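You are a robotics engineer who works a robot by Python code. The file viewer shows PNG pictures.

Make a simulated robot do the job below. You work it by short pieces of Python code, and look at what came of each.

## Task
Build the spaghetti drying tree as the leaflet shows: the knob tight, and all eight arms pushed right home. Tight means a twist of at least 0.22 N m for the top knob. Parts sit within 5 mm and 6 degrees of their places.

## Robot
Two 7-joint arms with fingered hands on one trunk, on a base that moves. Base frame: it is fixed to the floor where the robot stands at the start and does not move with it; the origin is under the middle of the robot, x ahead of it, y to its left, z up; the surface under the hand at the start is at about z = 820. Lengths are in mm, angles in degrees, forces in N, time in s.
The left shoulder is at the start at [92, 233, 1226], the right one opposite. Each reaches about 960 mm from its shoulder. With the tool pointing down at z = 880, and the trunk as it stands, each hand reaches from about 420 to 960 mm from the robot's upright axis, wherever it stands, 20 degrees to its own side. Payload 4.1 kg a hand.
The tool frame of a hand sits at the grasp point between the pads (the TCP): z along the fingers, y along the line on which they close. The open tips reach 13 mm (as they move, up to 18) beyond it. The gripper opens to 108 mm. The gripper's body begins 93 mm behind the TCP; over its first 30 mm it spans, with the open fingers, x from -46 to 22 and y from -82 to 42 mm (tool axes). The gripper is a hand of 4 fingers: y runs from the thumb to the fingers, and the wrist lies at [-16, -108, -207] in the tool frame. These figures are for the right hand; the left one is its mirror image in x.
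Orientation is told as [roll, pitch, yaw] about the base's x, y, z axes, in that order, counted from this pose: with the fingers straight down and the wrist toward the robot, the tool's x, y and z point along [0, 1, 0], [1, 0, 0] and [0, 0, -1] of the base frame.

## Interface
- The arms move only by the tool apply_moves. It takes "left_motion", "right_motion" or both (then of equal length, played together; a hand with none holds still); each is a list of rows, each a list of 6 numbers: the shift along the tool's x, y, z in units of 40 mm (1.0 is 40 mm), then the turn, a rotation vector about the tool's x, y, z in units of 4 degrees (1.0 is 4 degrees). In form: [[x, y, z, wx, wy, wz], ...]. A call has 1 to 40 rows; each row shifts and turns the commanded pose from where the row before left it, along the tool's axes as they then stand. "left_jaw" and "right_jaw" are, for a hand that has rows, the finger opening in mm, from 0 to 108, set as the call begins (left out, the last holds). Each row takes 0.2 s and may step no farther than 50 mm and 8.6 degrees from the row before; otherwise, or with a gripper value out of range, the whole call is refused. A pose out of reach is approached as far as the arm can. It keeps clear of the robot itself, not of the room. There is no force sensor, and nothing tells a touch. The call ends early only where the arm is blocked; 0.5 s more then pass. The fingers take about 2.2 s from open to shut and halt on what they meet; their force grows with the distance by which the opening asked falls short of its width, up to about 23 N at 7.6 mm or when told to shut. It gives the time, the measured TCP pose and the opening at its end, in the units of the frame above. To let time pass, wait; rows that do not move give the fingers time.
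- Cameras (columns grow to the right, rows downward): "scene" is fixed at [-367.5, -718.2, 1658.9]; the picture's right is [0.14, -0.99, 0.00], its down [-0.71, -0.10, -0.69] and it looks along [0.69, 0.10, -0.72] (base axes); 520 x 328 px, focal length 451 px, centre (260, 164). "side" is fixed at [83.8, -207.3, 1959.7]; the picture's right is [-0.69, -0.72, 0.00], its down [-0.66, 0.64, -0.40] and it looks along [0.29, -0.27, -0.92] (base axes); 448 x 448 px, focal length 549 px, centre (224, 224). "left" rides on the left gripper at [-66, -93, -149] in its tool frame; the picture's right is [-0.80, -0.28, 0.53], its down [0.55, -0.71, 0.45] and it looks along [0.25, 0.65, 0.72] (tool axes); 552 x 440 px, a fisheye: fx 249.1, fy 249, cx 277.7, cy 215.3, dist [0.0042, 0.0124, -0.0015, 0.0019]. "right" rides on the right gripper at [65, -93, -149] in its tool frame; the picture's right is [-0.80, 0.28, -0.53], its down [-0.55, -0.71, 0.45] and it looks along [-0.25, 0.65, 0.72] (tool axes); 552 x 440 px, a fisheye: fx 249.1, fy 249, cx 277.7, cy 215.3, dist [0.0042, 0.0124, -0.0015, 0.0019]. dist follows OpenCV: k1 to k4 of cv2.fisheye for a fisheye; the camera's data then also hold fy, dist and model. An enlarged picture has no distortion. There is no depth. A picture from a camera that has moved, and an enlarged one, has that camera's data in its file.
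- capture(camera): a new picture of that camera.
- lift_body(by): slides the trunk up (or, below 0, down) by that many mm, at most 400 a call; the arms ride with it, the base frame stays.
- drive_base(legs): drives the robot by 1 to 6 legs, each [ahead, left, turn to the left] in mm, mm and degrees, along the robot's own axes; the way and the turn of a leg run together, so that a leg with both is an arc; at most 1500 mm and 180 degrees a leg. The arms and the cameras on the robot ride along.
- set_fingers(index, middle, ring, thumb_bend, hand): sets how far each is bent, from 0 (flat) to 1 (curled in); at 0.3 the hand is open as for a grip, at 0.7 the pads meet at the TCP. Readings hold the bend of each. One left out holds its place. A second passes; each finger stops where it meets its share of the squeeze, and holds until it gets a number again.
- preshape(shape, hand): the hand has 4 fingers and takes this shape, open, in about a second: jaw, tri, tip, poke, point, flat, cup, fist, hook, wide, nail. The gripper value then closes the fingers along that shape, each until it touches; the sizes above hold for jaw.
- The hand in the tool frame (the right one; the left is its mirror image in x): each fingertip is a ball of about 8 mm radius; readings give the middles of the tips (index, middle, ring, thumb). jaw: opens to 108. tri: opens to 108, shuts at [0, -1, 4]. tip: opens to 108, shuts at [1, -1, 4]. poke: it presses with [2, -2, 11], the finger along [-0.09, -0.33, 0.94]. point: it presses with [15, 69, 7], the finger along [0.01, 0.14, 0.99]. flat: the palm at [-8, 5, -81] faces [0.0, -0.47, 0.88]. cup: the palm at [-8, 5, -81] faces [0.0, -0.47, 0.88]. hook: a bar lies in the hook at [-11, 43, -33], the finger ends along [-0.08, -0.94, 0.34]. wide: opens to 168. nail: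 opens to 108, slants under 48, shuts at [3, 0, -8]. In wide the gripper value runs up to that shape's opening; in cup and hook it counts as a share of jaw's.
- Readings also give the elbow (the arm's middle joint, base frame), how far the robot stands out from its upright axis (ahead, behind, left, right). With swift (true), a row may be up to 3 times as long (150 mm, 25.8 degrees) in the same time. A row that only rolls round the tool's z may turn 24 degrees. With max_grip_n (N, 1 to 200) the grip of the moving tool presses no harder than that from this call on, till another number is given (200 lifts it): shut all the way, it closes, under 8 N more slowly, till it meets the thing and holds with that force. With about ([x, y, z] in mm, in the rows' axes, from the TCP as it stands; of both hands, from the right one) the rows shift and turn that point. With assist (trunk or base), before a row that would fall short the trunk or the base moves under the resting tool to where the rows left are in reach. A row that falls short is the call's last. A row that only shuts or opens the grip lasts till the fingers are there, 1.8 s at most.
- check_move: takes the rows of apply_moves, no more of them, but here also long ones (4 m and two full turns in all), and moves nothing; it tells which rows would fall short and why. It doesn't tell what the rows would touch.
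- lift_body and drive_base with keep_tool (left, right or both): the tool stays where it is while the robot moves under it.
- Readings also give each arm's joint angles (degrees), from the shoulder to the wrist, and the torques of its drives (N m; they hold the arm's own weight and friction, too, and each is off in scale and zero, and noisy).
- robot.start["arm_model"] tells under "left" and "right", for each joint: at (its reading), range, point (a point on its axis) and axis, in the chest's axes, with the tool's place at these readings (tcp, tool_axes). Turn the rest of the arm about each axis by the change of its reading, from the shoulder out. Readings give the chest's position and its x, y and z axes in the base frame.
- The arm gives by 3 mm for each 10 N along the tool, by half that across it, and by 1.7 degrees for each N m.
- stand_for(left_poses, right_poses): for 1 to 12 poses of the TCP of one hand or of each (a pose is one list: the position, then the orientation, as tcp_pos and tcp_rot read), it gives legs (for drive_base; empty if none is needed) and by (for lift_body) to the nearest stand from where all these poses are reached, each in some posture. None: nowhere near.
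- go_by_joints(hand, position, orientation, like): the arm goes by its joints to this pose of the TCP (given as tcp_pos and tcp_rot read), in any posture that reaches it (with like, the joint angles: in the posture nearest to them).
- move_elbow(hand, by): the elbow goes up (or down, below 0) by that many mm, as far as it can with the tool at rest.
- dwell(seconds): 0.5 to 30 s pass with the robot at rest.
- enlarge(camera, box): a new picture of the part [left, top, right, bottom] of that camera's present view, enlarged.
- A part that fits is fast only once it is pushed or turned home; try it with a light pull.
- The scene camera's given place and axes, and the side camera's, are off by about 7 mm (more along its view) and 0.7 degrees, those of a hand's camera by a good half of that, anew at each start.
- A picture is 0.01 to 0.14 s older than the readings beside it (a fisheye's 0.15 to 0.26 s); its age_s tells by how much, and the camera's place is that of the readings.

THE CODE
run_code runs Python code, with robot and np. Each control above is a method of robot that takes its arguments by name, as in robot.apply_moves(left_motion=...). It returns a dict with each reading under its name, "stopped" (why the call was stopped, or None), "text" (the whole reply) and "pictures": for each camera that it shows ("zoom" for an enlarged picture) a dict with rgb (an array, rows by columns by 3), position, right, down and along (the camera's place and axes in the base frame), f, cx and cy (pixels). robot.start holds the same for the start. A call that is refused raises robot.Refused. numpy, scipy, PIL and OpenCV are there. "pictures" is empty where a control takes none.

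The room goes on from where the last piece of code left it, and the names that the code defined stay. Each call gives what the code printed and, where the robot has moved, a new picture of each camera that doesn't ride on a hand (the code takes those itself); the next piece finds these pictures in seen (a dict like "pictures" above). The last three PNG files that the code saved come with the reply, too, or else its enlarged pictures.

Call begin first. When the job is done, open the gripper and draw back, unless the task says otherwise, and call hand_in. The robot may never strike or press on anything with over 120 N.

Request:
begin()

```text
The code runs in /workdir/runs/start0.
time_s: 0.0
left_tcp_pos: [596.1, -3.5, 1114.8]
left_tcp_rot: [0.0, 0.1, 0.0]
left_grip_width: 107.7
left_shape: jaw
left_bend: [0.3, 0.3, 0.3, 0.3]
left_fingertips: [[-9.2, 60.6, 4.1], [9.6, 61.4, 4.5], [28.1, 62.1, 0.5], [6.7, -61.4, 2.2]]
left_joint angles: [85.6, 38.9, -63.9, 121.5, 59.3, -100.8, 94.4]
left_joint torques: [19.46, 8.06, 9.27, 1.21, -1.3, 0.34, -0.23]
left_elbow: [456.7, 346.8, 1245.4]
right_tcp_pos: [331.5, -506.7, 1054.6]
right_tcp_rot: [-0.1, 0.0, 0.0]
right_grip_width: 107.8
right_shape: jaw
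right_bend: [0.3, 0.3, 0.3, 0.3]
right_fingertips: [[9.1, 61.1, 3.8], [-10.3, 61.7, 4.0], [-27.5, 61.6, 0.1], [-7.1, -60.6, 2.2]]
right_joint angles: [34.5, 146.6, -83.7, 139.0, -2.0, 3.9, 106.7]
right_joint torques: [1.47, 10.13, 4.81, -2.9, 0.39, -0.24, 0.01]
right_elbow: [-40.1, -485.0, 1480.5]
trunk travel left (down, up): [-713.0, 227.0]
robot x, y, heading: [-0.4, 0.7, -0.0]
stands out: [677.0, 289.0, 409.0, 589.0]
chest position: [2.5, -1.6, 1207.0]
chest axes: [[1.0, 0.0, -0.0027], [0.0, 1.0, 0.0015], [0.0027, -0.0015, 1.0]]
at 0 s; pictures: scene, side
```

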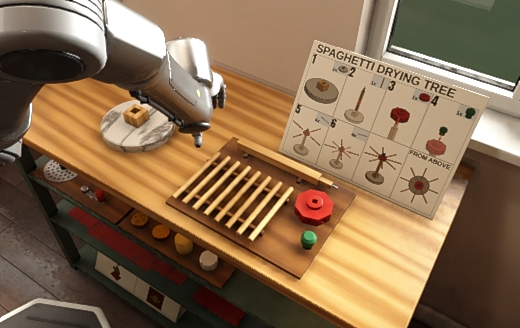

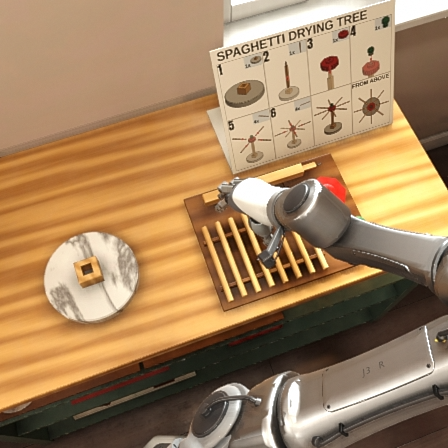

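```python
from PIL import Image
import json
def save(p,name): Image.fromarray(p['rgb']).save(name)
print({k:v for k,v in robot.start.items() if k not in('pictures','text')})
r=robot.enlarge(camera='scene',box=[275,30,495,225]); save(r['pictures']['zoom'],'a.png'); print(r['pictures']['zoom']['rgb'].shape)
r=robot.enlarge(camera='side',box=[205,0,405,175]); save(r['pictures']['zoom'],'b.png')
r=robot.enlarge(camera='scene',box=[160,130,360,285]); save(r['pictures']['zoom'],'c.png')
```

```text
{'stopped': None, 'time_s': 0.0, 'left_tcp_pos': [596.1, -3.5, 1114.8], 'left_tcp_rot': [0.0, 0.1, 0.0], 'left_grip_width': 107.7, 'left_shape': 'jaw', 'left_bend': [0.3, 0.3, 0.3, 0.3], 'left_fingertips': [[-9.2, 60.6, 4.1], [9.6, 61.4, 4.5], [28.1, 62.1, 0.5], [6.7, -61.4, 2.2]], 'left_joint angles': [85.6, 38.9, -63.9, 121.5, 59.3, -100.8, 94.4], 'left_joint torques': [19.46, 8.06, 9.27, 1.21, -1.3, 0.34, -0.23], 'left_elbow': [456.7, 346.8, 1245.4], 'right_tcp_pos': [331.5, -506.7, 1054.6], 'right_tcp_rot': [-0.1, 0.0, 0.0], 'right_grip_width': 107.8, 'right_shape': 'jaw', 'right_bend': [0.3, 0.3, 0.3, 0.3], 'right_fingertips': [[9.1, 61.1, 3.8], [-10.3, 61.7, 4.0], [-27.5, 61.6, 0.1], [-7.1, -60.6, 2.2]], 'right_joint angles': [34.5, 146.6, -83.7, 139.0, -2.0, 3.9, 106.7], 'right_joint torques': [1.47, 10.13, 4.81, -2.9, 0.39, -0.24, 0.01], 'right_elbow': [-40.1, -485.0, 1480.5], 'trunk travel left (down, up)': [-713.0, 227.0], 'robot x, y, heading': [-0.4, 0.7, -0.0], 'stands out': [677.0, 289.0, 409.0, 589.0], 'chest position': [2.5, -1.6, 1207.0], 'chest axes': [[1.0, 0.0, -0.0027], [0.0, 1.0, 0.0015], [0.0027, -0.0015, 1.0]], 'arm_model': {'left': {'at': [85.58, 38.86, -63.92, 121.52, 59.29, -100.82, 94.45], 'range': [[-66.0, 170.0], [-23.0, 147.0], [-147.0, 147.0], [2.0,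 144.0], [-164.0, 164.0], [-115.0, 115.0], [-172.0, 172.0]], 'point': [[66.8, 167.5, 0.2], [88.4, 235.2, 19.4], [194.8, 278.2, 24.2], [454.6, 349.4, 40.4], [467.1, 240.9, 55.2], [479.8, 16.2, 118.2], [513.1, 16.1, 74.4]], 'axis': [[0.0008, -0.9558, -0.2941], [0.0745, -0.2932, 0.9531], [-0.9264, -0.3741, -0.0426], [0.0953, -0.1235, -0.9878], [0.1739, 0.9791, -0.1057], [-0.794, 0.076, -0.6032], [-0.6048, 0.0016, 0.7964]], 'slides': [False, False, False, False, False, False, False], 'tcp': [588.9, -0.5, -88.3], 'tool_axes': [[-0.0003, 1.0, -0.0023], [1.0, 0.0003, 0.0038], [0.0038, -0.0023, -1.0]]}, 'right': {'at': [34.5, 146.56, -83.68, 138.98, -2.04, 3.9, 106.67], 'range': [[-66.0, 170.0], [-23.0, 147.0], [-147.0, 147.0], [2.0, 144.0], [-164.0, 164.0], [-115.0, 115.0], [-172.0, 172.0]], 'point': [[66.8, -163.8, 0.7], [79.1, -236.3, 4.5], [37.6, -303.2, 88.1], [-42.6, -483.8, 272.0], [27.7, -521.2, 195.8], [216.3, -517.4, 57.7], [249.5, -517.5, 13.9]], 'axis': [[-0.0008, -0.9549, 0.297], [-0.8227, -0.1682, -0.543], [-0.3613, -0.5829, 0.7278], [0.7694, 0.2547, 0.5858], [0.6183, -0.0666, -0.7831], [0.7632, 0.2888, 0.578], [0.6042, -0.0016, -0.7969]], 'slides': [False, False, False, False, False, False, False], 'tcp': [325.1, -501.6, -149.0], 'tool_axes': [[-0.0007, 1.0, -0.0025], [1.0, 0.0007, 0.0029], [0.0029, -0.0025, -1.0]]}}}
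(328, 520, 3)
at 0 s; pictures: a.png, b.png, c.png
```

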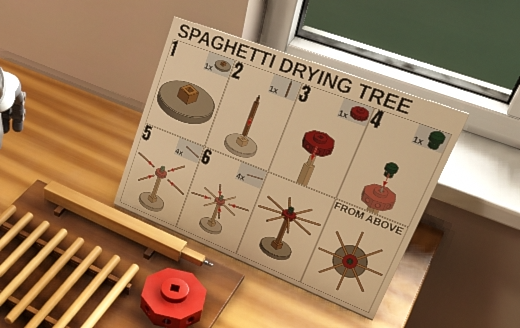

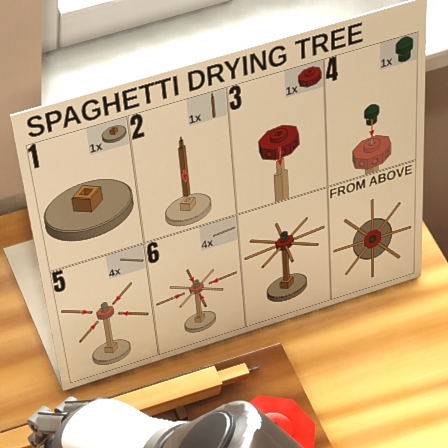

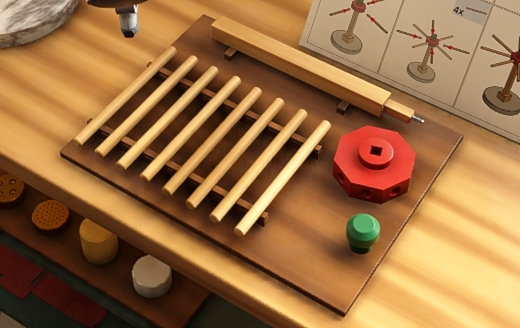

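```python
def zoom(cam,box):
    return robot.enlarge(camera=cam,box=list(box))['pictures']['zoom']
def mont(ims,n):
    h,w=ims[0].shape[:2]; rows=(len(ims)+n-1)//n
    M=np.zeros((rows*h,n*w,3),np.uint8)
    for i,m in enumerate(ims): M[i//n*h:(i//n+1)*h,i%n*w:(i%n+1)*w]=m
    return M
boxes=[(212,45,282,115),(255,38,325,108),(298,30,368,100),(335,18,405,88),(218,103,288,173),(260,95,330,165),(298,83,368,153),(335,70,405,140)]
ims=[zoom('side',b)['rgb'] for b in boxes]
Image.fromarray(mont(ims[:4],2)).save('a.png');Image.fromarray(mont(ims[4:],2)).save('b.png')
ims=[zoom('scene',b)['rgb'] for b in [(270,175,360,232),(280,215,360,265),(270,160,360,217),(90,95,190,158)]]
Image.fromarray(mont(ims,2)).save('c.png')
```

```text
at 0 s; pictures: a.png, b.png, c.png
```

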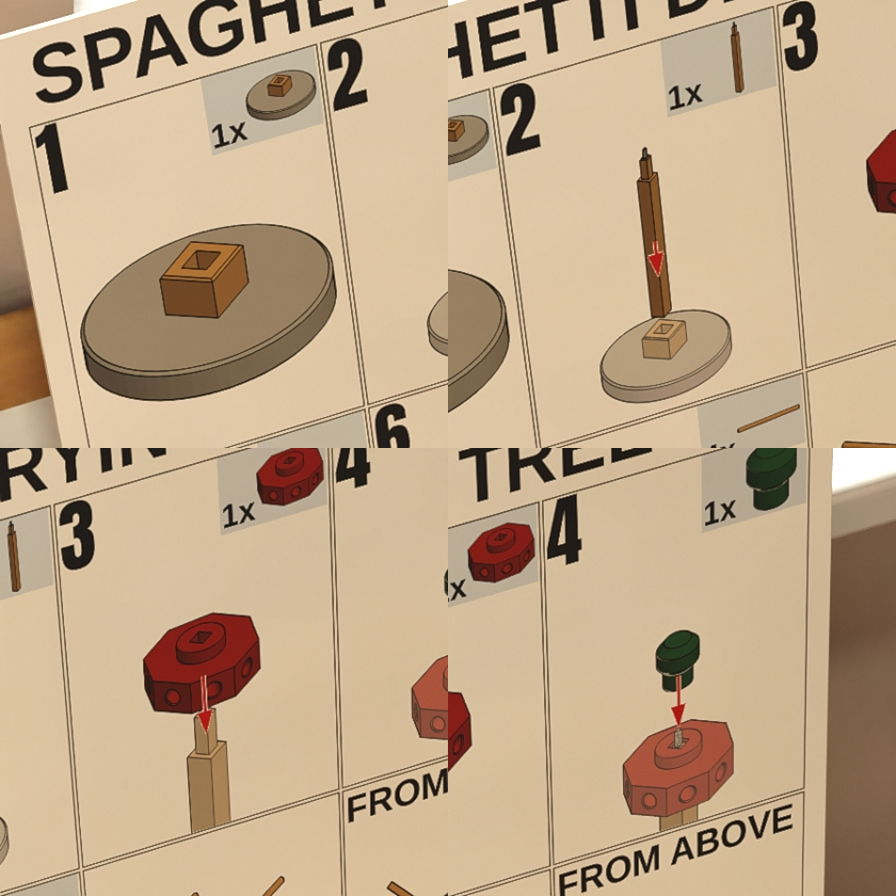

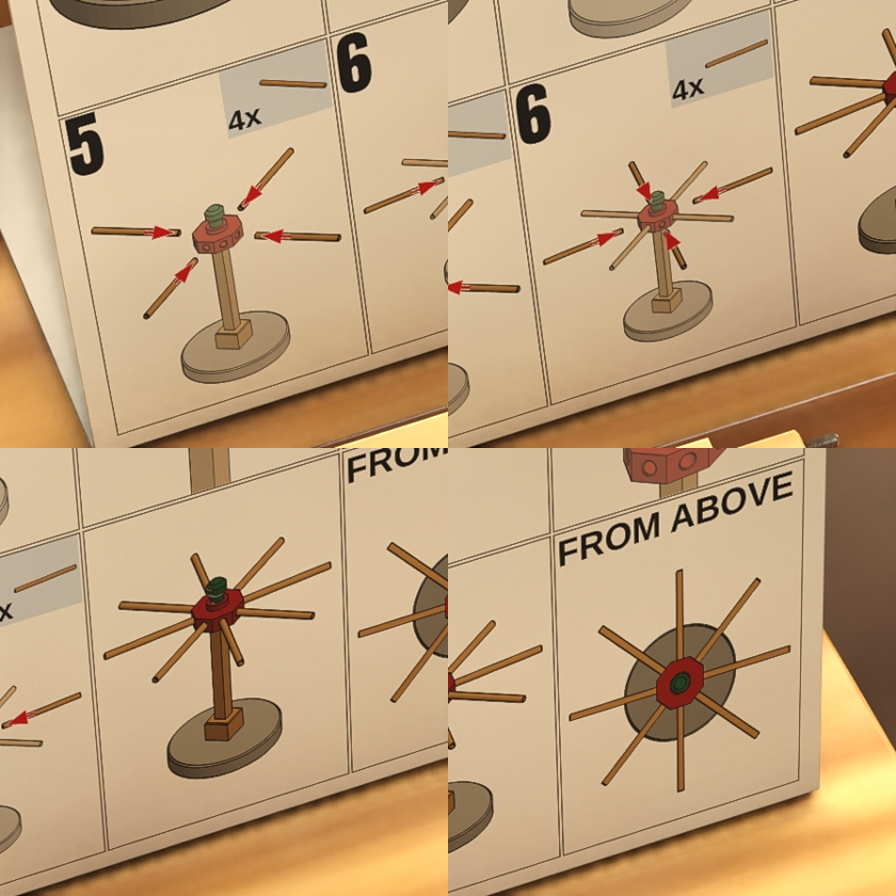

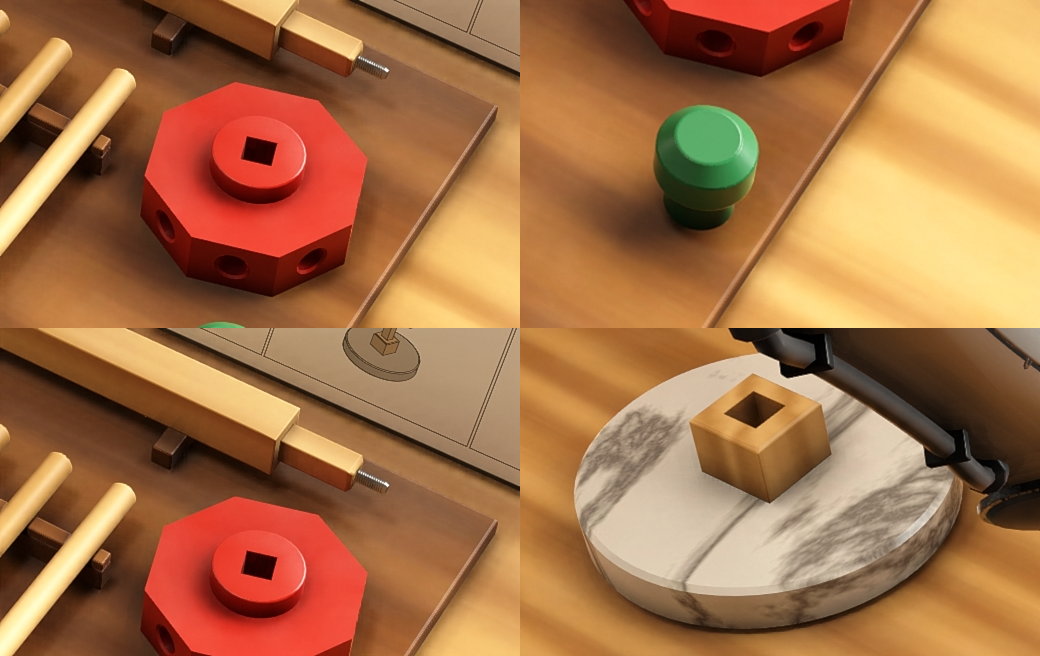

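```python
import cv2
from scipy.spatial.transform import Rotation as Rot
np.set_printoptions(precision=2,suppress=True,linewidth=160)
def cap(c): return robot.capture(camera=c)['pictures'][c]
def ray(p,u,v):
    if 'dist' in p and p.get('dist') is not None and np.any(np.array(p['dist'])!=0):
        K=np.array([[p['f'],0,p['cx']],[0,p.get('fy',p['f']),p['cy']],[0,0,1.]])
        xd=(u-p['cx'])/p['f']; yd=(v-p['cy'])/p.get('fy',p['f']); td=np.hypot(xd,yd); t=td;k=p['dist']
        for _ in range(20): t=td/(1+k[0]*t**2+k[1]*t**4+k[2]*t**6+k[3]*t**8)
        d=np.array([xd/max(td,1e-9)*np.sin(t),yd/max(td,1e-9)*np.sin(t),np.cos(t)])
    else: d=np.array([(u-p['cx'])/p['f'],(v-p['cy'])/p.get('fy',p['f']),1.])
    w=d[0]*np.array(p['right'])+d[1]*np.array(p['down'])+d[2]*np.array(p['along'])
    return np.array(p['position'],float),w/np.linalg.norm(w)
def proj(p,X):
    X=np.atleast_2d(np.array(X,float))-np.array(p['position']); x=X@np.array(p['right']);y=X@np.array(p['down']);z=X@np.array(p['along'])
    if 'dist' in p and p.get('dist') is not None and np.any(np.array(p['dist'])!=0):
        r=np.hypot(x,y);t=np.arctan2(r,z);k=p['dist'];td=t*(1+k[0]*t**2+k[1]*t**4+k[2]*t**6+k[3]*t**8)
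        o=np.stack([p['cx']+p['f']*td*x/np.maximum(r,1e-9),p['cy']+p.get('fy',p['f'])*td*y/np.maximum(r,1e-9)],1)
    else: o=np.stack([p['cx']+p['f']*x/z,p['cy']+p.get('fy',p['f'])*y/z],1)
    return o
def onz(p,u,v,z):
    o,d=ray(p,u,v); return o+d*(z-o[2])/d[2]
def tri(*obs):
    A=np.zeros((3,3));b=np.zeros(3);R=[]
    for p,u,v in obs:
        o,d=ray(p,u,v);M=np.eye(3)-np.outer(d,d);A+=M;b+=M@o;R.append((o,M))
    X=np.linalg.solve(A,b); return X,np.array([np.linalg.norm(M@(X-o)) for o,M in R])
sc=robot.start['pictures']['scene'];sd=robot.start['pictures']['side']
for k in('scene','side'): print({a:b for a,b in robot.start['pictures'][k].items() if a!='rgb'})
z=zoom('side',(212,45,282,115));print({a:b for a,b in z.items() if a!='rgb'})
print('socket',tri((sc,135,110),(sd,88,270)))
print('tray corner near left',tri((sc,165,203),(sd,222,311)))
print('tray corner far left',tri((sc,234,137),(sd,185,199)))
print('tray far right',tri((sc,355,196),(sd,332,152)))
print('hub',onz(sc,314,201,870),'knob',onz(sc,309,235,870))
L=cap('left');R=cap('right');print({a:b for a,b in L.items() if a!='rgb'})
save(L,'a.png');save(R,'b.png')
```

```text
{'position': array([-367.5, -718.2, 1658.9]), 'right': array([ 0.14, -0.99,  0.  ]), 'down': array([-0.71, -0.1 , -0.69]), 'along': array([ 0.69,  0.1 , -0.72]), 'f': 450.6, 'cx': 260.0, 'cy': 164.0, 'age_s': 0.043}
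{'position': array([  83.8, -207.3, 1959.7]), 'right': array([-0.69, -0.72,  0.  ]), 'down': array([-0.66,  0.64, -0.4 ]), 'along': array([ 0.29, -0.27, -0.92]), 'f': 548.8, 'cx': 224.0, 'cy': 224.0, 'age_s': 0.051}
{'position': array([  83.8, -207.3, 1959.7]), 'right': array([-0.69, -0.72,  0.  ]), 'down': array([-0.66,  0.64, -0.4 ]), 'along': array([ 0.29, -0.27, -0.92]), 'f': 3512.3, 'cx': 76.8, 'cy': 1145.6, 'age_s': 0.051}
socket (array([ 536.47, -252.46,  880.52]), array([4.86, 4.86]))
tray corner near left (array([ 292.13, -401.09,  808.84]), array([9.9, 9.9]))
tray corner far left (array([ 544.86, -523.58,  810.41]), array([7.65, 7.65]))
tray far right (array([ 391.51, -863.28,  799.23]), array([14.4, 14.4]))
hub [ 288.84 -749.45  870.  ] knob [ 194.7  -744.16  870.  ]
{'position': array([ 501.3,  -69. , 1263.2]), 'right': array([-0.28, -0.8 , -0.53]), 'down': array([-0.71,  0.55, -0.45]), 'along': array([ 0.65,  0.25, -0.72]), 'f': 249.1, 'cx': 277.7, 'cy': 215.3, 'fy': 249.0, 'dist': array([ 0.  ,  0.01, -0.  ,  0.  ]), 'model': 'fisheye', 'age_s': 0.23}
at 0 s; pictures: a.png, b.png
```

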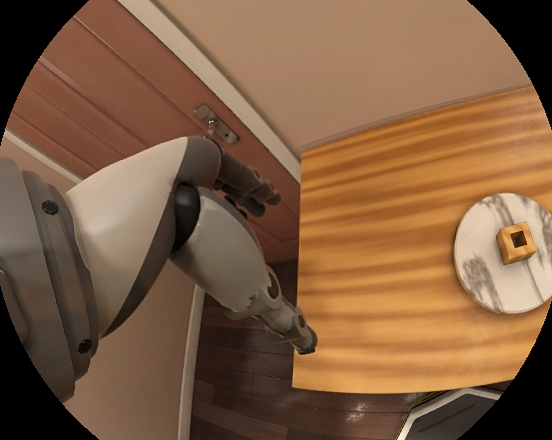

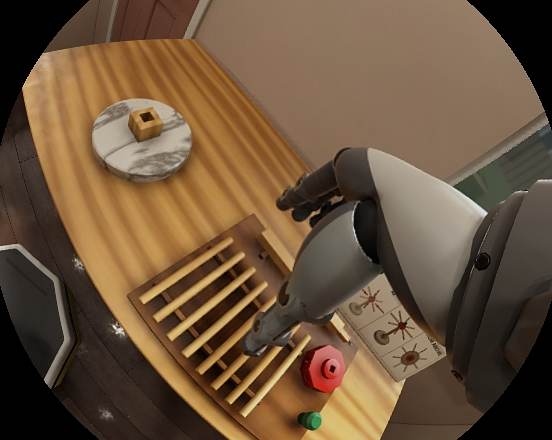

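```python
def ortho(p,z,x0,x1,y0,y1,s=1.0,grid=100):
    xs=np.arange(x1,x0,-1/s);ys=np.arange(y1,y0,-1/s)
    Y,X=np.meshgrid(ys,xs);P=np.stack([X.ravel(),Y.ravel(),np.full(X.size,z)],1)
    uv=proj(p,P).astype(np.float32).reshape(X.shape+(2,))
    im=cv2.remap(p['rgb'],uv[...,0]-.5,uv[...,1]-.5,cv2.INTER_CUBIC).copy()
    if grid:
        for x in np.arange(np.ceil(x0/grid)*grid,x1,grid):
            r=int((x1-x)*s);cv2.line(im,(0,r),(im.shape[1],r),(0,255,255),1);cv2.putText(im,str(int(x)),(2,r-2),0,.4,(0,255,255))
        for y in np.arange(np.ceil(y0/grid)*grid,y1,grid):
            c=int((y1-y)*s);cv2.line(im,(c,0),(c,im.shape[0]),(0,255,255),1);cv2.putText(im,str(int(y)),(c+2,12),0,.4,(0,255,255))
    return im
def sv(im,n): Image.fromarray(im).save(n)
sv(ortho(sd,820,-100,1100,-1200,400,0.6),'a.png')
sv(ortho(R,820,-100,1100,-1200,400,0.6),'b.png')
sv(ortho(L,820,-100,1100,-1200,400,0.6),'c.png')
```

```text
at 0 s; pictures: a.png, b.png, c.png
```

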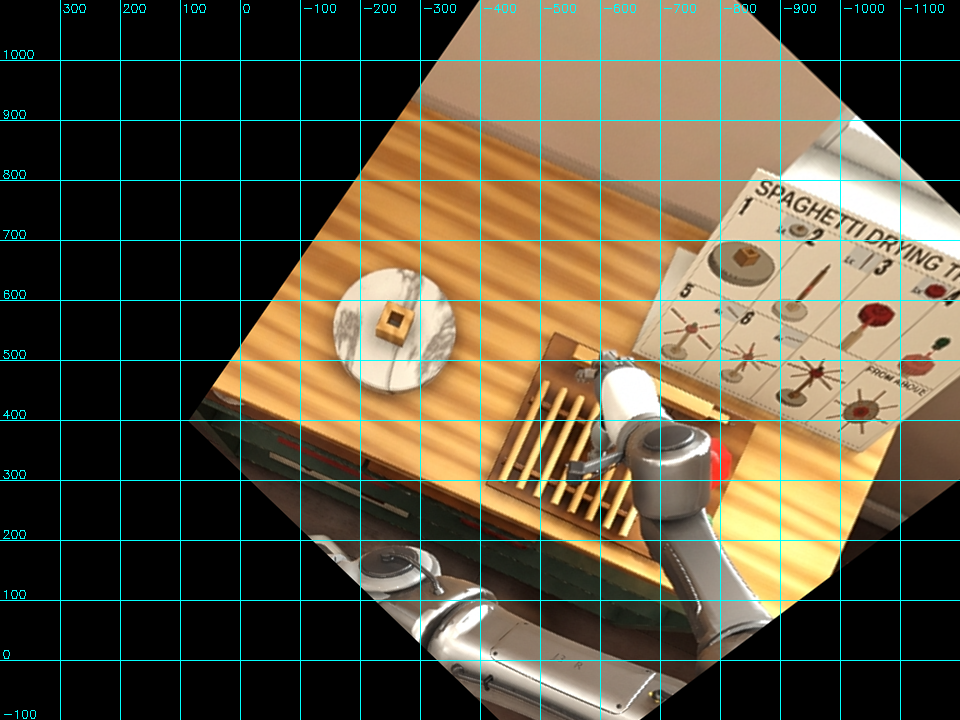

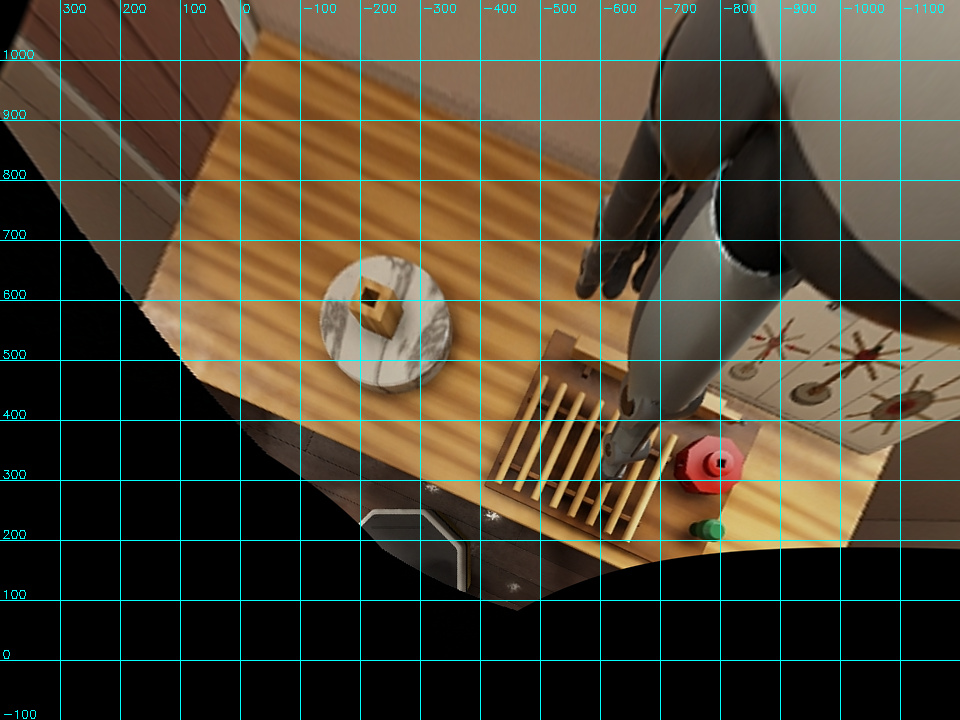

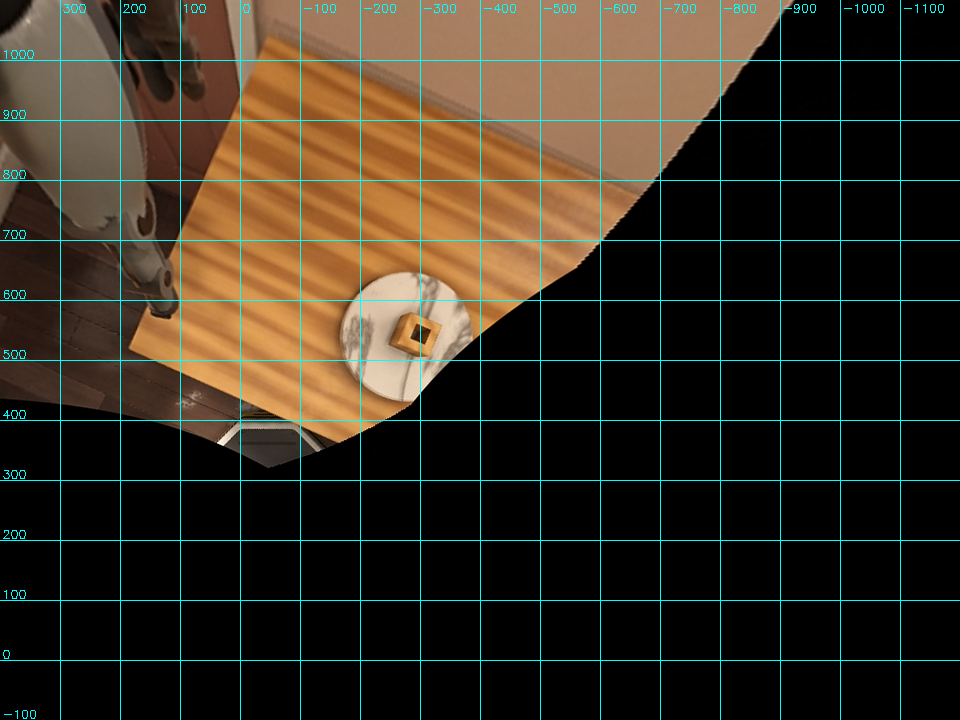

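```python
from scipy.optimize import least_squares
AM=robot.start['arm_model']
R0=np.array([[0,1,0],[1,0,0],[0,0,-1.]]).T
def rpy2R(r): return Rot.from_euler('xyz',r,degrees=True).as_matrix()@R0
def R2rpy(R): return Rot.from_matrix(R@R0.T).as_euler('xyz',degrees=True)
def Rz(a): return Rot.from_euler('z',a,degrees=True).as_matrix()
def rv(v): return Rot.from_rotvec(v,degrees=True).as_matrix()
def rod(a,t):
    K=np.array([[0,-a[2],a[1]],[a[2],0,-a[0]],[-a[1],a[0],0]]);return np.eye(3)+np.sin(t)*K+(1-np.cos(t))*K@K
def fk(h,q,full=False):
    m=AM[h];R=np.eye(3);t=np.zeros(3);pts=[];axs=[]
    for i in range(7):
        a=np.array(m['axis'][i]);a=a/np.linalg.norm(a);p=np.array(m['point'][i])
        pts.append(R@p+t);axs.append(R@a)
        Ri=rod(a,np.radians(q[i]-m['at'][i]));t=R@(p-Ri@p)+t;R=R@Ri
    P=R@np.array(m['tcp'])+t;Rt=R@np.array(m['tool_axes']).T
    return (P,Rt,np.array(pts),np.array(axs)) if full else (P,Rt)
def ik(h,P,R,q0,it=60):
    rg=np.array(AM[h]['range']);q=np.array(q0,float)
    for _ in range(it):
        p,r,pts,axs=fk(h,q,True)
        e=np.r_[(P-p)/200,Rot.from_matrix(R@r.T).as_rotvec()]
        if np.linalg.norm(e)<1e-3: return q,True
        J=np.vstack([np.cross(axs,p-pts).T/200,axs.T])
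        for _2 in range(3):
            dq=np.degrees(J.T@np.linalg.solve(J@J.T+2e-3*np.eye(6),e))
            bad=((q<=rg[:,0]+1.01)&(dq<0))|((q>=rg[:,1]-1.01)&(dq>0))
            if not bad.any():break
            J[:,bad]=0
        dq*=min(1,25/np.abs(dq).max()) if np.abs(dq).max()>0 else 0
        q=np.clip(q+dq,rg[:,0]+1,rg[:,1]-1)
    return q,False
def margin(h,q):
    rg=np.array(AM[h]['range']);return np.minimum(q-rg[:,0],rg[:,1]-q).min()
rng=np.random.default_rng(0)
def iks(h,P,R,n=12):
    rg=np.array(AM[h]['range']);out=[]
    for i in range(n):
        q,ok=ik(h,P,R,rg[:,0]+(0.15+.7*rng.random(7))*(rg[:,1]-rg[:,0]),40)
        if ok: out.append(q)
    out.sort(key=lambda q:-margin(h,q));return out
import time
t0=time.time()
for (ru,rvv,cz) in [(0,-200,1350)]:
    C=np.array([ru,rvv,cz])
    def test(h,name,P,R):
        s=iks(h,np.array(P)-C,R)
        print(name,len(s),(s[0].round(),round(margin(h,s[0])),(fk(h,s[0],True)[2][3]+C).round()) if s else None)
    for y in(-90,-45,0,45,90,135,180): test('right',f'hubtop {y}',[597,-26,1150],rpy2R([0,0,y]))
    for v in(-280,-520):
        for y in (90,-90): test('right',f'rod {v} {y}',[540,v,850],rpy2R([0,0,y]))
    for a in range(11,360,45):
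        for s in(-90,90):
            y=(a+s+180)%360-180
            test('right',f'ins {a} yaw {y}',[597+130*np.cos(np.radians(a)),-26+130*np.sin(np.radians(a)),1100],rpy2R([0,0,y]))
    test('left','post',[690,-450,850],rpy2R([0,0,0]))
    test('right','post',[690,-450,850],rpy2R([0,0,0]))
print(time.time()-t0)
```

```text
hubtop -90 4 (array([ 116.,  -14., -112.,   43.,  124., -103.,  157.]), 9, array([ 372., -177., 1438.]))
hubtop -45 3 (array([ 121.,   -1., -116.,   56.,  -73.,   80.,  -63.]), 22, array([ 396., -237., 1504.]))
hubtop 0 5 (array([107.,  17., -98., 100.,  64., -73., 114.]), 40, array([ 455., -365., 1469.]))
hubtop 45 6 (array([ 86.,  24., -79., 102.,  56., -62.,  59.]), 42, array([ 472., -452., 1359.]))
hubtop 90 9 (array([101.,  25., -91.,  88., 114., -38., -16.]), 48, array([ 464., -429., 1453.]))
hubtop 135 8 (array([ 92.,  11., -69.,  57., 124., -81., -73.]), 34, array([ 465., -353., 1377.]))
hubtop 180 0 None
rod -280 90 10 (array([ 60.,  43., -96.,  78., -55.,  30., 105.]), 51, array([ 393., -623., 1229.]))
rod -280 -90 5 (array([  73.,   17., -100.,   67., -109.,   93.,  -19.]), 22, array([ 452., -437., 1245.]))
rod -520 90 8 (array([ 43.,  63., -68.,  91., 112., -48., -74.]), 52, array([ 287., -739., 1239.]))
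rod -520 -90 6 (array([  67.,   47., -100.,   84., -119.,   85.,  -28.]), 30, array([ 405., -631., 1277.]))
ins 11 yaw -79 0 None
ins 11 yaw 101 0 None
ins 56 yaw -34 0 None
ins 56 yaw 146 0 None
ins 101 yaw 11 7 (array([  94.,   -4.,  -74.,   59., -126.,   76., -106.]), 19, array([ 434., -262., 1359.]))
ins 101 yaw -169 0 None
ins 146 yaw 56 5 (array([ 102.,   14.,  -91.,   86., -106.,   43., -131.]), 37, array([ 461., -358., 1434.]))
ins 146 yaw -124 0 None
ins 191 yaw 101 5 (array([  60.,   16.,  -47.,   89., -102.,   78.,  150.]), 22, array([ 428., -454., 1189.]))
ins 191 yaw -79 6 (array([ 124.,   -5., -120.,   68.,  -53.,   85.,  -25.]), 18, array([ 376., -209., 1506.]))
ins 236 yaw 146 6 (array([ 76.,  24., -70.,  68., -64.,  87.,  89.]), 28, array([ 463., -472., 1292.]))
ins 236 yaw -34 2 (array([ 97.,  21., -95., 117.,  69., -99., 151.]), 16, array([ 469., -409., 1418.]))
ins 281 yaw -169 7 (array([  97.,    5.,  -91.,   40.,  131., -108., -138.]), 7, array([ 454., -313., 1383.]))
ins 281 yaw 11 11 (array([  90.,   34.,  -83.,   93., -122.,   68., -104.]), 42, array([ 464., -506., 1398.]))
ins 326 yaw -124 0 None
ins 326 yaw 56 8 (array([ 83.,  28., -81.,  84.,  74., -46.,  23.]), 51, array([ 469., -482., 1345.]))
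post 0 None
post 9 (array([ 50.,  49., -85.,  87.,  22., -44.,  84.]), 57, array([ 348., -666., 1203.]))
10.971992492675781
at 0 s; pictures: none, as the robot has not moved
```

```python
S={}
def upd(r):
    for k,v in r.items():
        if k not in('pictures','text'): S[k]=v
    if r.get('stopped'): print('STOPPED:',r['stopped'])
    return r
upd(robot.start)
r=upd(robot.lift_body(by=100))
r=upd(robot.drive_base(legs=[[0,0,-23],[10,-330,0]]))
print(r['text'])
L=cap('left');R=cap('right');save(L,'a.png');save(R,'b.png')
```

```text
time_s: 5.5
left_tcp_pos: [432.1, -534.2, 1215.3]
left_tcp_rot: [0.0, 0.3, -22.4]
left_grip_width: 107.7
left_shape: jaw
left_bend: [0.3, 0.3, 0.3, 0.3]
left_fingertips: [[-9.2, 60.6, 4.1], [9.6, 61.4, 4.5], [28.1, 62.1, 0.5], [6.7, -61.4, 2.2]]
left_joint angles: [85.8, 39.0, -63.6, 121.5, 59.7, -100.9, 94.3]
left_joint torques: [20.22, 7.62, 8.58, 0.67, -1.28, 0.31, -0.13]
left_elbow: [439.8, -159.0, 1344.9]
right_tcp_pos: [-2.8, -895.6, 1155.5]
right_tcp_rot: [-0.1, 0.2, -22.4]
right_grip_width: 107.8
right_shape: jaw
right_bend: [0.3, 0.3, 0.3, 0.3]
right_fingertips: [[9.1, 61.1, 3.8], [-10.3, 61.7, 4.0], [-27.5, 61.6, 0.1], [-7.1, -60.6, 2.2]]
right_joint angles: [34.3, 147.0, -83.1, 138.7, -3.7, 4.7, 108.8]
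right_joint torques: [1.42, 9.25, 4.54, -3.39, 0.44, -0.26, -0.02]
right_elbow: [-336.2, -740.3, 1576.5]
trunk travel left (down, up): [-811.0, 129.0]
robot x, y, heading: [-112.3, -304.8, -22.5]
stands out: [677.0, 289.0, 413.0, 589.0]
chest position: [-112.6, -306.7, 1304.0]
chest axes: [[0.9241, -0.3822, -0.0024], [0.3822, 0.9241, -0.0005], [0.0024, -0.0004, 1.0]]
at 5 s; pictures: scene, side, a.png, b.png
```

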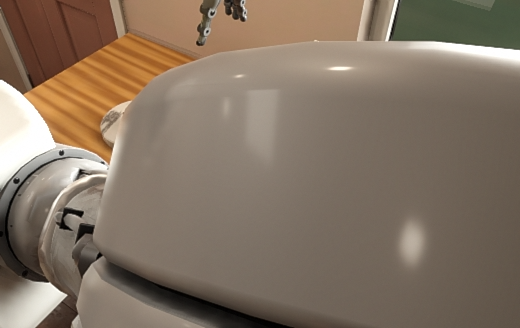

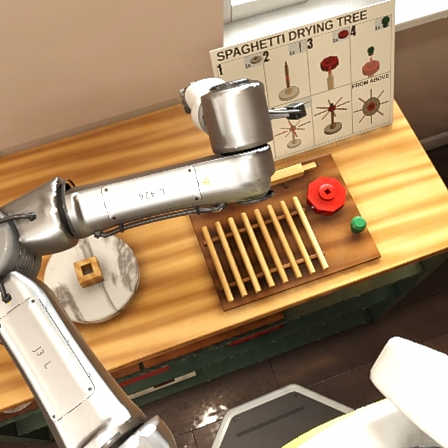

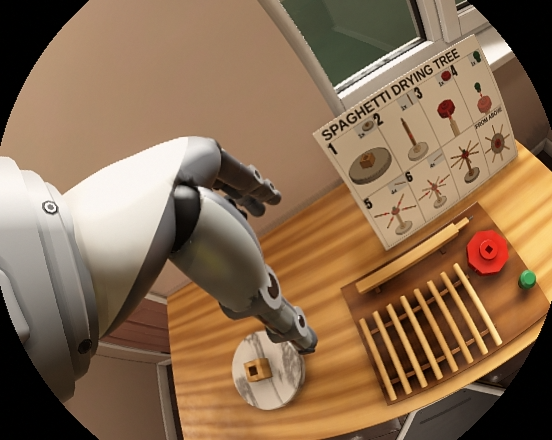

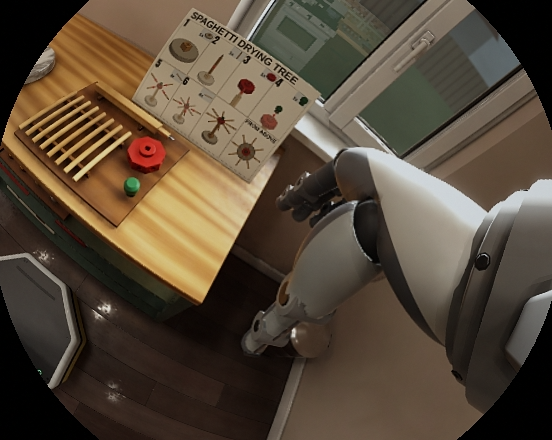

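```python
TH=-22.5; RT=Rz(TH)   # table -> base
def toT(p):
    q=dict(p)
    for k in('position','right','down','along'): q[k]=RT.T@np.array(p[k],float)
    return q
def pose(h): return RT.T@np.array(S[h+'_tcp_pos'],float), RT.T@rpy2R(S[h+'_tcp_rot'])
def chest(): return RT.T@np.array(S['chest position'],float), RT.T@np.array(S['chest axes']).T
def _tag(p,c):
    p=toT(p);p['cam']=c
    if c in('left','right'): p['tcp']=pose(c)
    return p
def cap(c):
    r=upd(robot.capture(camera=c)); return _tag(r['pictures'][c],c)
def zoom(c,box):
    r=upd(robot.enlarge(camera=c,box=[float(b) for b in box])); return _tag(r['pictures']['zoom'],c)
def Y(yaw,roll=0,pitch=0): return Rz(yaw)@rpy2R([roll,pitch,0])
def rows_to(P0,R0_,P1,R1,step=30,rstep=7,n=None):
    d=np.array(P1,float)-P0; w=Rot.from_matrix(R0_.T@R1).as_rotvec(degrees=True)
    if n is None: n=max(1,int(np.ceil(np.linalg.norm(d)/step-1e-9)),int(np.ceil(np.linalg.norm(w)/rstep-1e-9)))
    rows=[];Rc=R0_.copy()
    for i in range(n):
        rows.append(list(Rc.T@d/n/40)+list(w/n/4));Rc=Rc@rv(w/n)
    return [[float(x) for x in r] for r in rows]
def st(h):
    P,R=pose(h);print(h,'P',P.round(1),'rpy',R2rpy(R).round(1),'w',S[h+'_grip_width'],'q',np.round(S[h+'_joint angles']),'elb',(RT.T@np.array(S[h+'_elbow'])).round())
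def play(h,rows,jaw=None,**kw):
    for i in range(0,len(rows),40):
        a={h+'_motion':rows[i:i+40]}
        if jaw is not None: a[h+'_jaw']=float(jaw)
        r=upd(robot.apply_moves(**a,**kw))
        if r.get('stopped'): print(r['text'][-600:]); break
    return r
def go(h,P=None,R=None,step=30,rstep=7,jaw=None,show=True,**kw):
    P0,R0_=pose(h)
    P=P0 if P is None else np.array(P,float); R=R0_ if R is None else R
    r=play(h,rows_to(P0,R0_,P,R,step,rstep),jaw,**kw)
    if show: st(h)
    return r
def chk(h,*poses):
    P0,R0_=pose(h);rows=[]
    for P,R in poses:
        rows+=rows_to(P0,R0_,np.array(P,float),R,60,12);P0,R0_=np.array(P,float),R
    r=robot.check_move(**{h+'_motion':rows[:40]});return r['text']
def gj(h,P,R,like=None):
    a=dict(hand=h,position=[float(x) for x in RT@np.array(P,float)],orientation=[float(x) for x in R2rpy(RT@R)])
    if like is not None: a['like']=[float(x) for x in like]
    r=upd(robot.go_by_joints(**a));st(h);return r
def IK(h,P,R,n=12,C=None):
    C0,RC=chest()
    if C is not None: C0=np.array(C,float)
    s=iks(h,RC.T@(np.array(P,float)-C0),RC.T@R,n)
    return [(q,RC@fk(h,q,True)[2][3]+C0) for q in s]
Rr=toT(R)
for uv in[(280,420),(300,365),(333,300)]: print(onz(Rr,*uv,0))
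print(onz(Rr,203,303,820)); st('left');st('right');print(chest())
print(chk('right',([450,-620,1150],Y(30))))
for q,e in IK('right',[450,-620,1150],Y(30)): print(q.round(),e.round())
```

```text
[  140.61 -1692.25    -0.  ]
[  508.62 -1715.85     0.  ]
[ 1045.6  -1860.27     0.  ]
[ 380.09 -856.11  820.  ]
left P [ 603.6 -328.2 1215.3] rpy [-0.   0.3  0.1] w 107.7 q [  86.   39.  -64.  122.   60. -101.   94.] elb [ 467.   21. 1345.]
right P [ 340.1 -828.5 1155.5] rpy [-0.1  0.2  0.1] w 107.8 q [ 34. 147. -83. 139.  -4.   5. 109.] elb [ -27. -813. 1576.]
(array([  13.34, -326.44, 1304.  ]), array([[ 1., -0.,  0.],
       [ 0.,  1.,  0.],
       [-0., -0.,  1.]]))
every row is in reach
right fingertips at the last pose, as now bent (base frame): [[236.0, -730.0, 1146.0], [239.0, -749.0, 1146.0], [242.0, -766.0, 1150.0], [117.0, -762.0, 1148.0]]
[ 122.   -6.  123.  131.  -74.  -97. -127.] [ 415. -379. 1466.]
[-14. 139. -12. 133. -31.   4. 146.] [ 152. -825. 1577.]
[-13. 140. -15. 138.  -5.  -1. 119.] [ 150. -821. 1581.]
[-13. 139. -15. 140.   4.  -3. 109.] [ 148. -822. 1580.]
[-15. 135.  -6. 129. -53.  11. 169.] [ 150. -840. 1562.]
[  20.   56.   15.  129. -105.  101. -170.] [ 219. -876. 1124.]
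[-12. 138. -14. 143.  20.  -6.  94.] [ 145. -827. 1576.]
[ 107.  -14.  105.  132.  -68. -114. -120.] [ 431. -363. 1369.]
at 5 s; pictures: scene, side
```

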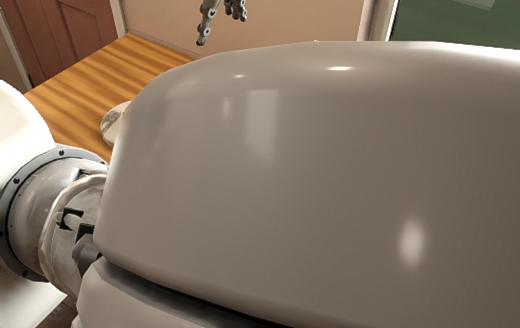

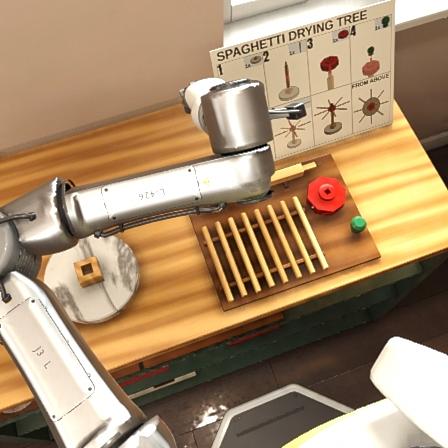

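```python
print(chk('left',([560,120,1200],Y(-30))))
go('left',[560,120,1200],Y(-30),step=40)
for q,e in IK('right',[560,-700,1150],Y(20)): print(q.round(),e.round())
go('right',[560,-720,1150],Y(10),step=40)
L=cap('left');R=cap('right');save(L,'a.png');save(R,'b.png')
```

```text
every row is in reach
left fingertips at the last pose, as now bent (base frame): [[592.0, -158.0, 1197.0], [607.0, -147.0, 1197.0], [622.0, -137.0, 1201.0], [531.0, -52.0, 1199.0]]
left P [ 558.3  118.6 1200.7] rpy [  0.    0.  -30.3] w 107.7 q [ 49. 105. -44. 119. 105. -50.   2.] elb [ 141.  275. 1417.]
[-37. 129.  22. 126.  78. -22.  44.] [ 181. -868. 1514.]
[ 28.  89. -22. 130.  74. -61.  33.] [ 177. -937. 1317.]
[ 42.  96. -42. 131.  75. -51.  36.] [ 172. -934. 1372.]
[  25.   50.    7.  129.   62. -102.   19.] [ 248. -849. 1108.]
[  95.  101. -104.  132.   72.  -39.   40.] [ 174. -917. 1440.]
[ 90. 101. -98. 132.  72. -40.  40.] [ 174. -919. 1435.]
[-29. 141.   2. 125.  60.  -4.  66.] [ 201. -814. 1569.]
[  27.   41.   12.  129.   57. -112.   14.] [ 274. -806. 1076.]
[  28.   40.   12.  128.   56. -113.   13.] [ 278. -800. 1073.]
[  92.   -8.   91.  111.  -52. -113.  -92.] [ 459. -424. 1300.]
[129.  12. 145. 130. 111.  69.  45.] [ 407. -474. 1550.]
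right P [ 558.4 -719.5 1150.5] rpy [-0.1  0.4  9.8] w 107.8 q [-27. 143.  -7. 121.  14.  -1. 117.] elb [ 197. -807. 1577.]
at 11 s; pictures: scene, side, a.png, b.png
```

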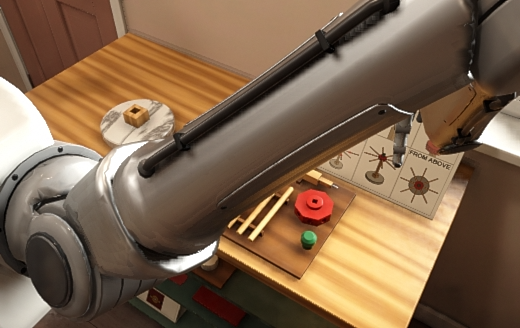

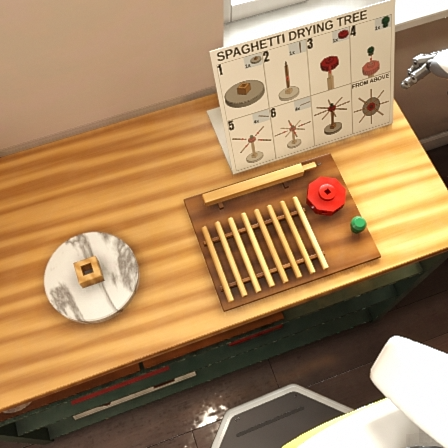

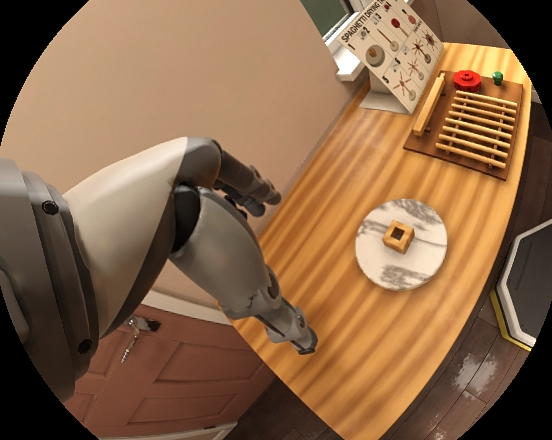

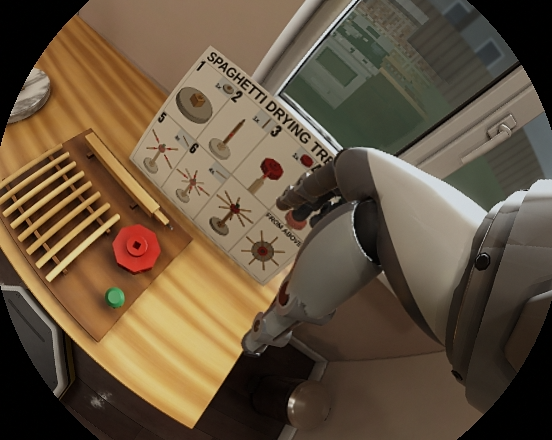

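```python
FULL={}
def look(c,X,size,fresh=True):
    if fresh or c not in FULL: FULL[c]=cap(c)
    p=FULL[c];H,W=p['rgb'].shape[:2];uv=proj(p,X)[0];d=np.linalg.norm(np.array(X)-p['position'])
    h=max(size/d*p['f'],H/6.)/2;w=h*W/H
    u=np.clip(uv[0],w,W-w);v=np.clip(uv[1],h,H-h)
    return zoom(c,[u-w,v-h,u+w,v+h])
SOCK=[597,-26,870];HUB=[578,-578,860];KNOB=[480,-613,850]
CAL=[]
def grab(c,targets):
    FULL[c]=cap(c);out=[]
    for n,X,s in targets:
        uv=proj(FULL[c],X)[0];H,W=FULL[c]['rgb'].shape[:2]
        if 10<uv[0]<W-10 and 10<uv[1]<H-10:
            z=look(c,X,s,False);z['name']=n;CAL.append(z);out.append(z)
    return out
TG=[('sock',SOCK,200),('hub',HUB,160),('trayL',[560,-330,840],330),('trayR',[560,-520,840],330),('leaf',[790,-600,960],380)]
a=grab('side',TG);b=grab('right',TG[1:]);c=grab('left',TG[:1]+TG[2:3]);d=grab('scene',TG[:2])
print({k:v for k,v in b[0].items() if k!='rgb'})
sv(mont([z['rgb'] for z in a],3),'a.png');sv(mont([z['rgb'] for z in b+c],3),'b.png');sv(mont([z['rgb'] for z in d],2),'c.png')
```

```text
{'position': array([ 457.09, -671.82, 1300.  ]), 'right': array([ 0.42, -0.74,  0.53]), 'down': array([-0.6 , -0.66, -0.44]), 'along': array([ 0.68, -0.14, -0.72]), 'f': 826.5, 'cx': 864.6, 'cy': 127.1, 'age_s': 0.216, 'cam': 'right', 'tcp': (array([ 558.43, -719.46, 1150.5 ]), array([[-0.17,  0.99, -0.01],
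       [ 0.99,  0.17, -0.  ],
       [-0.  , -0.01, -1.  ]])), 'name': 'hub'}
at 11 s; pictures: a.png, b.png, c.png
```

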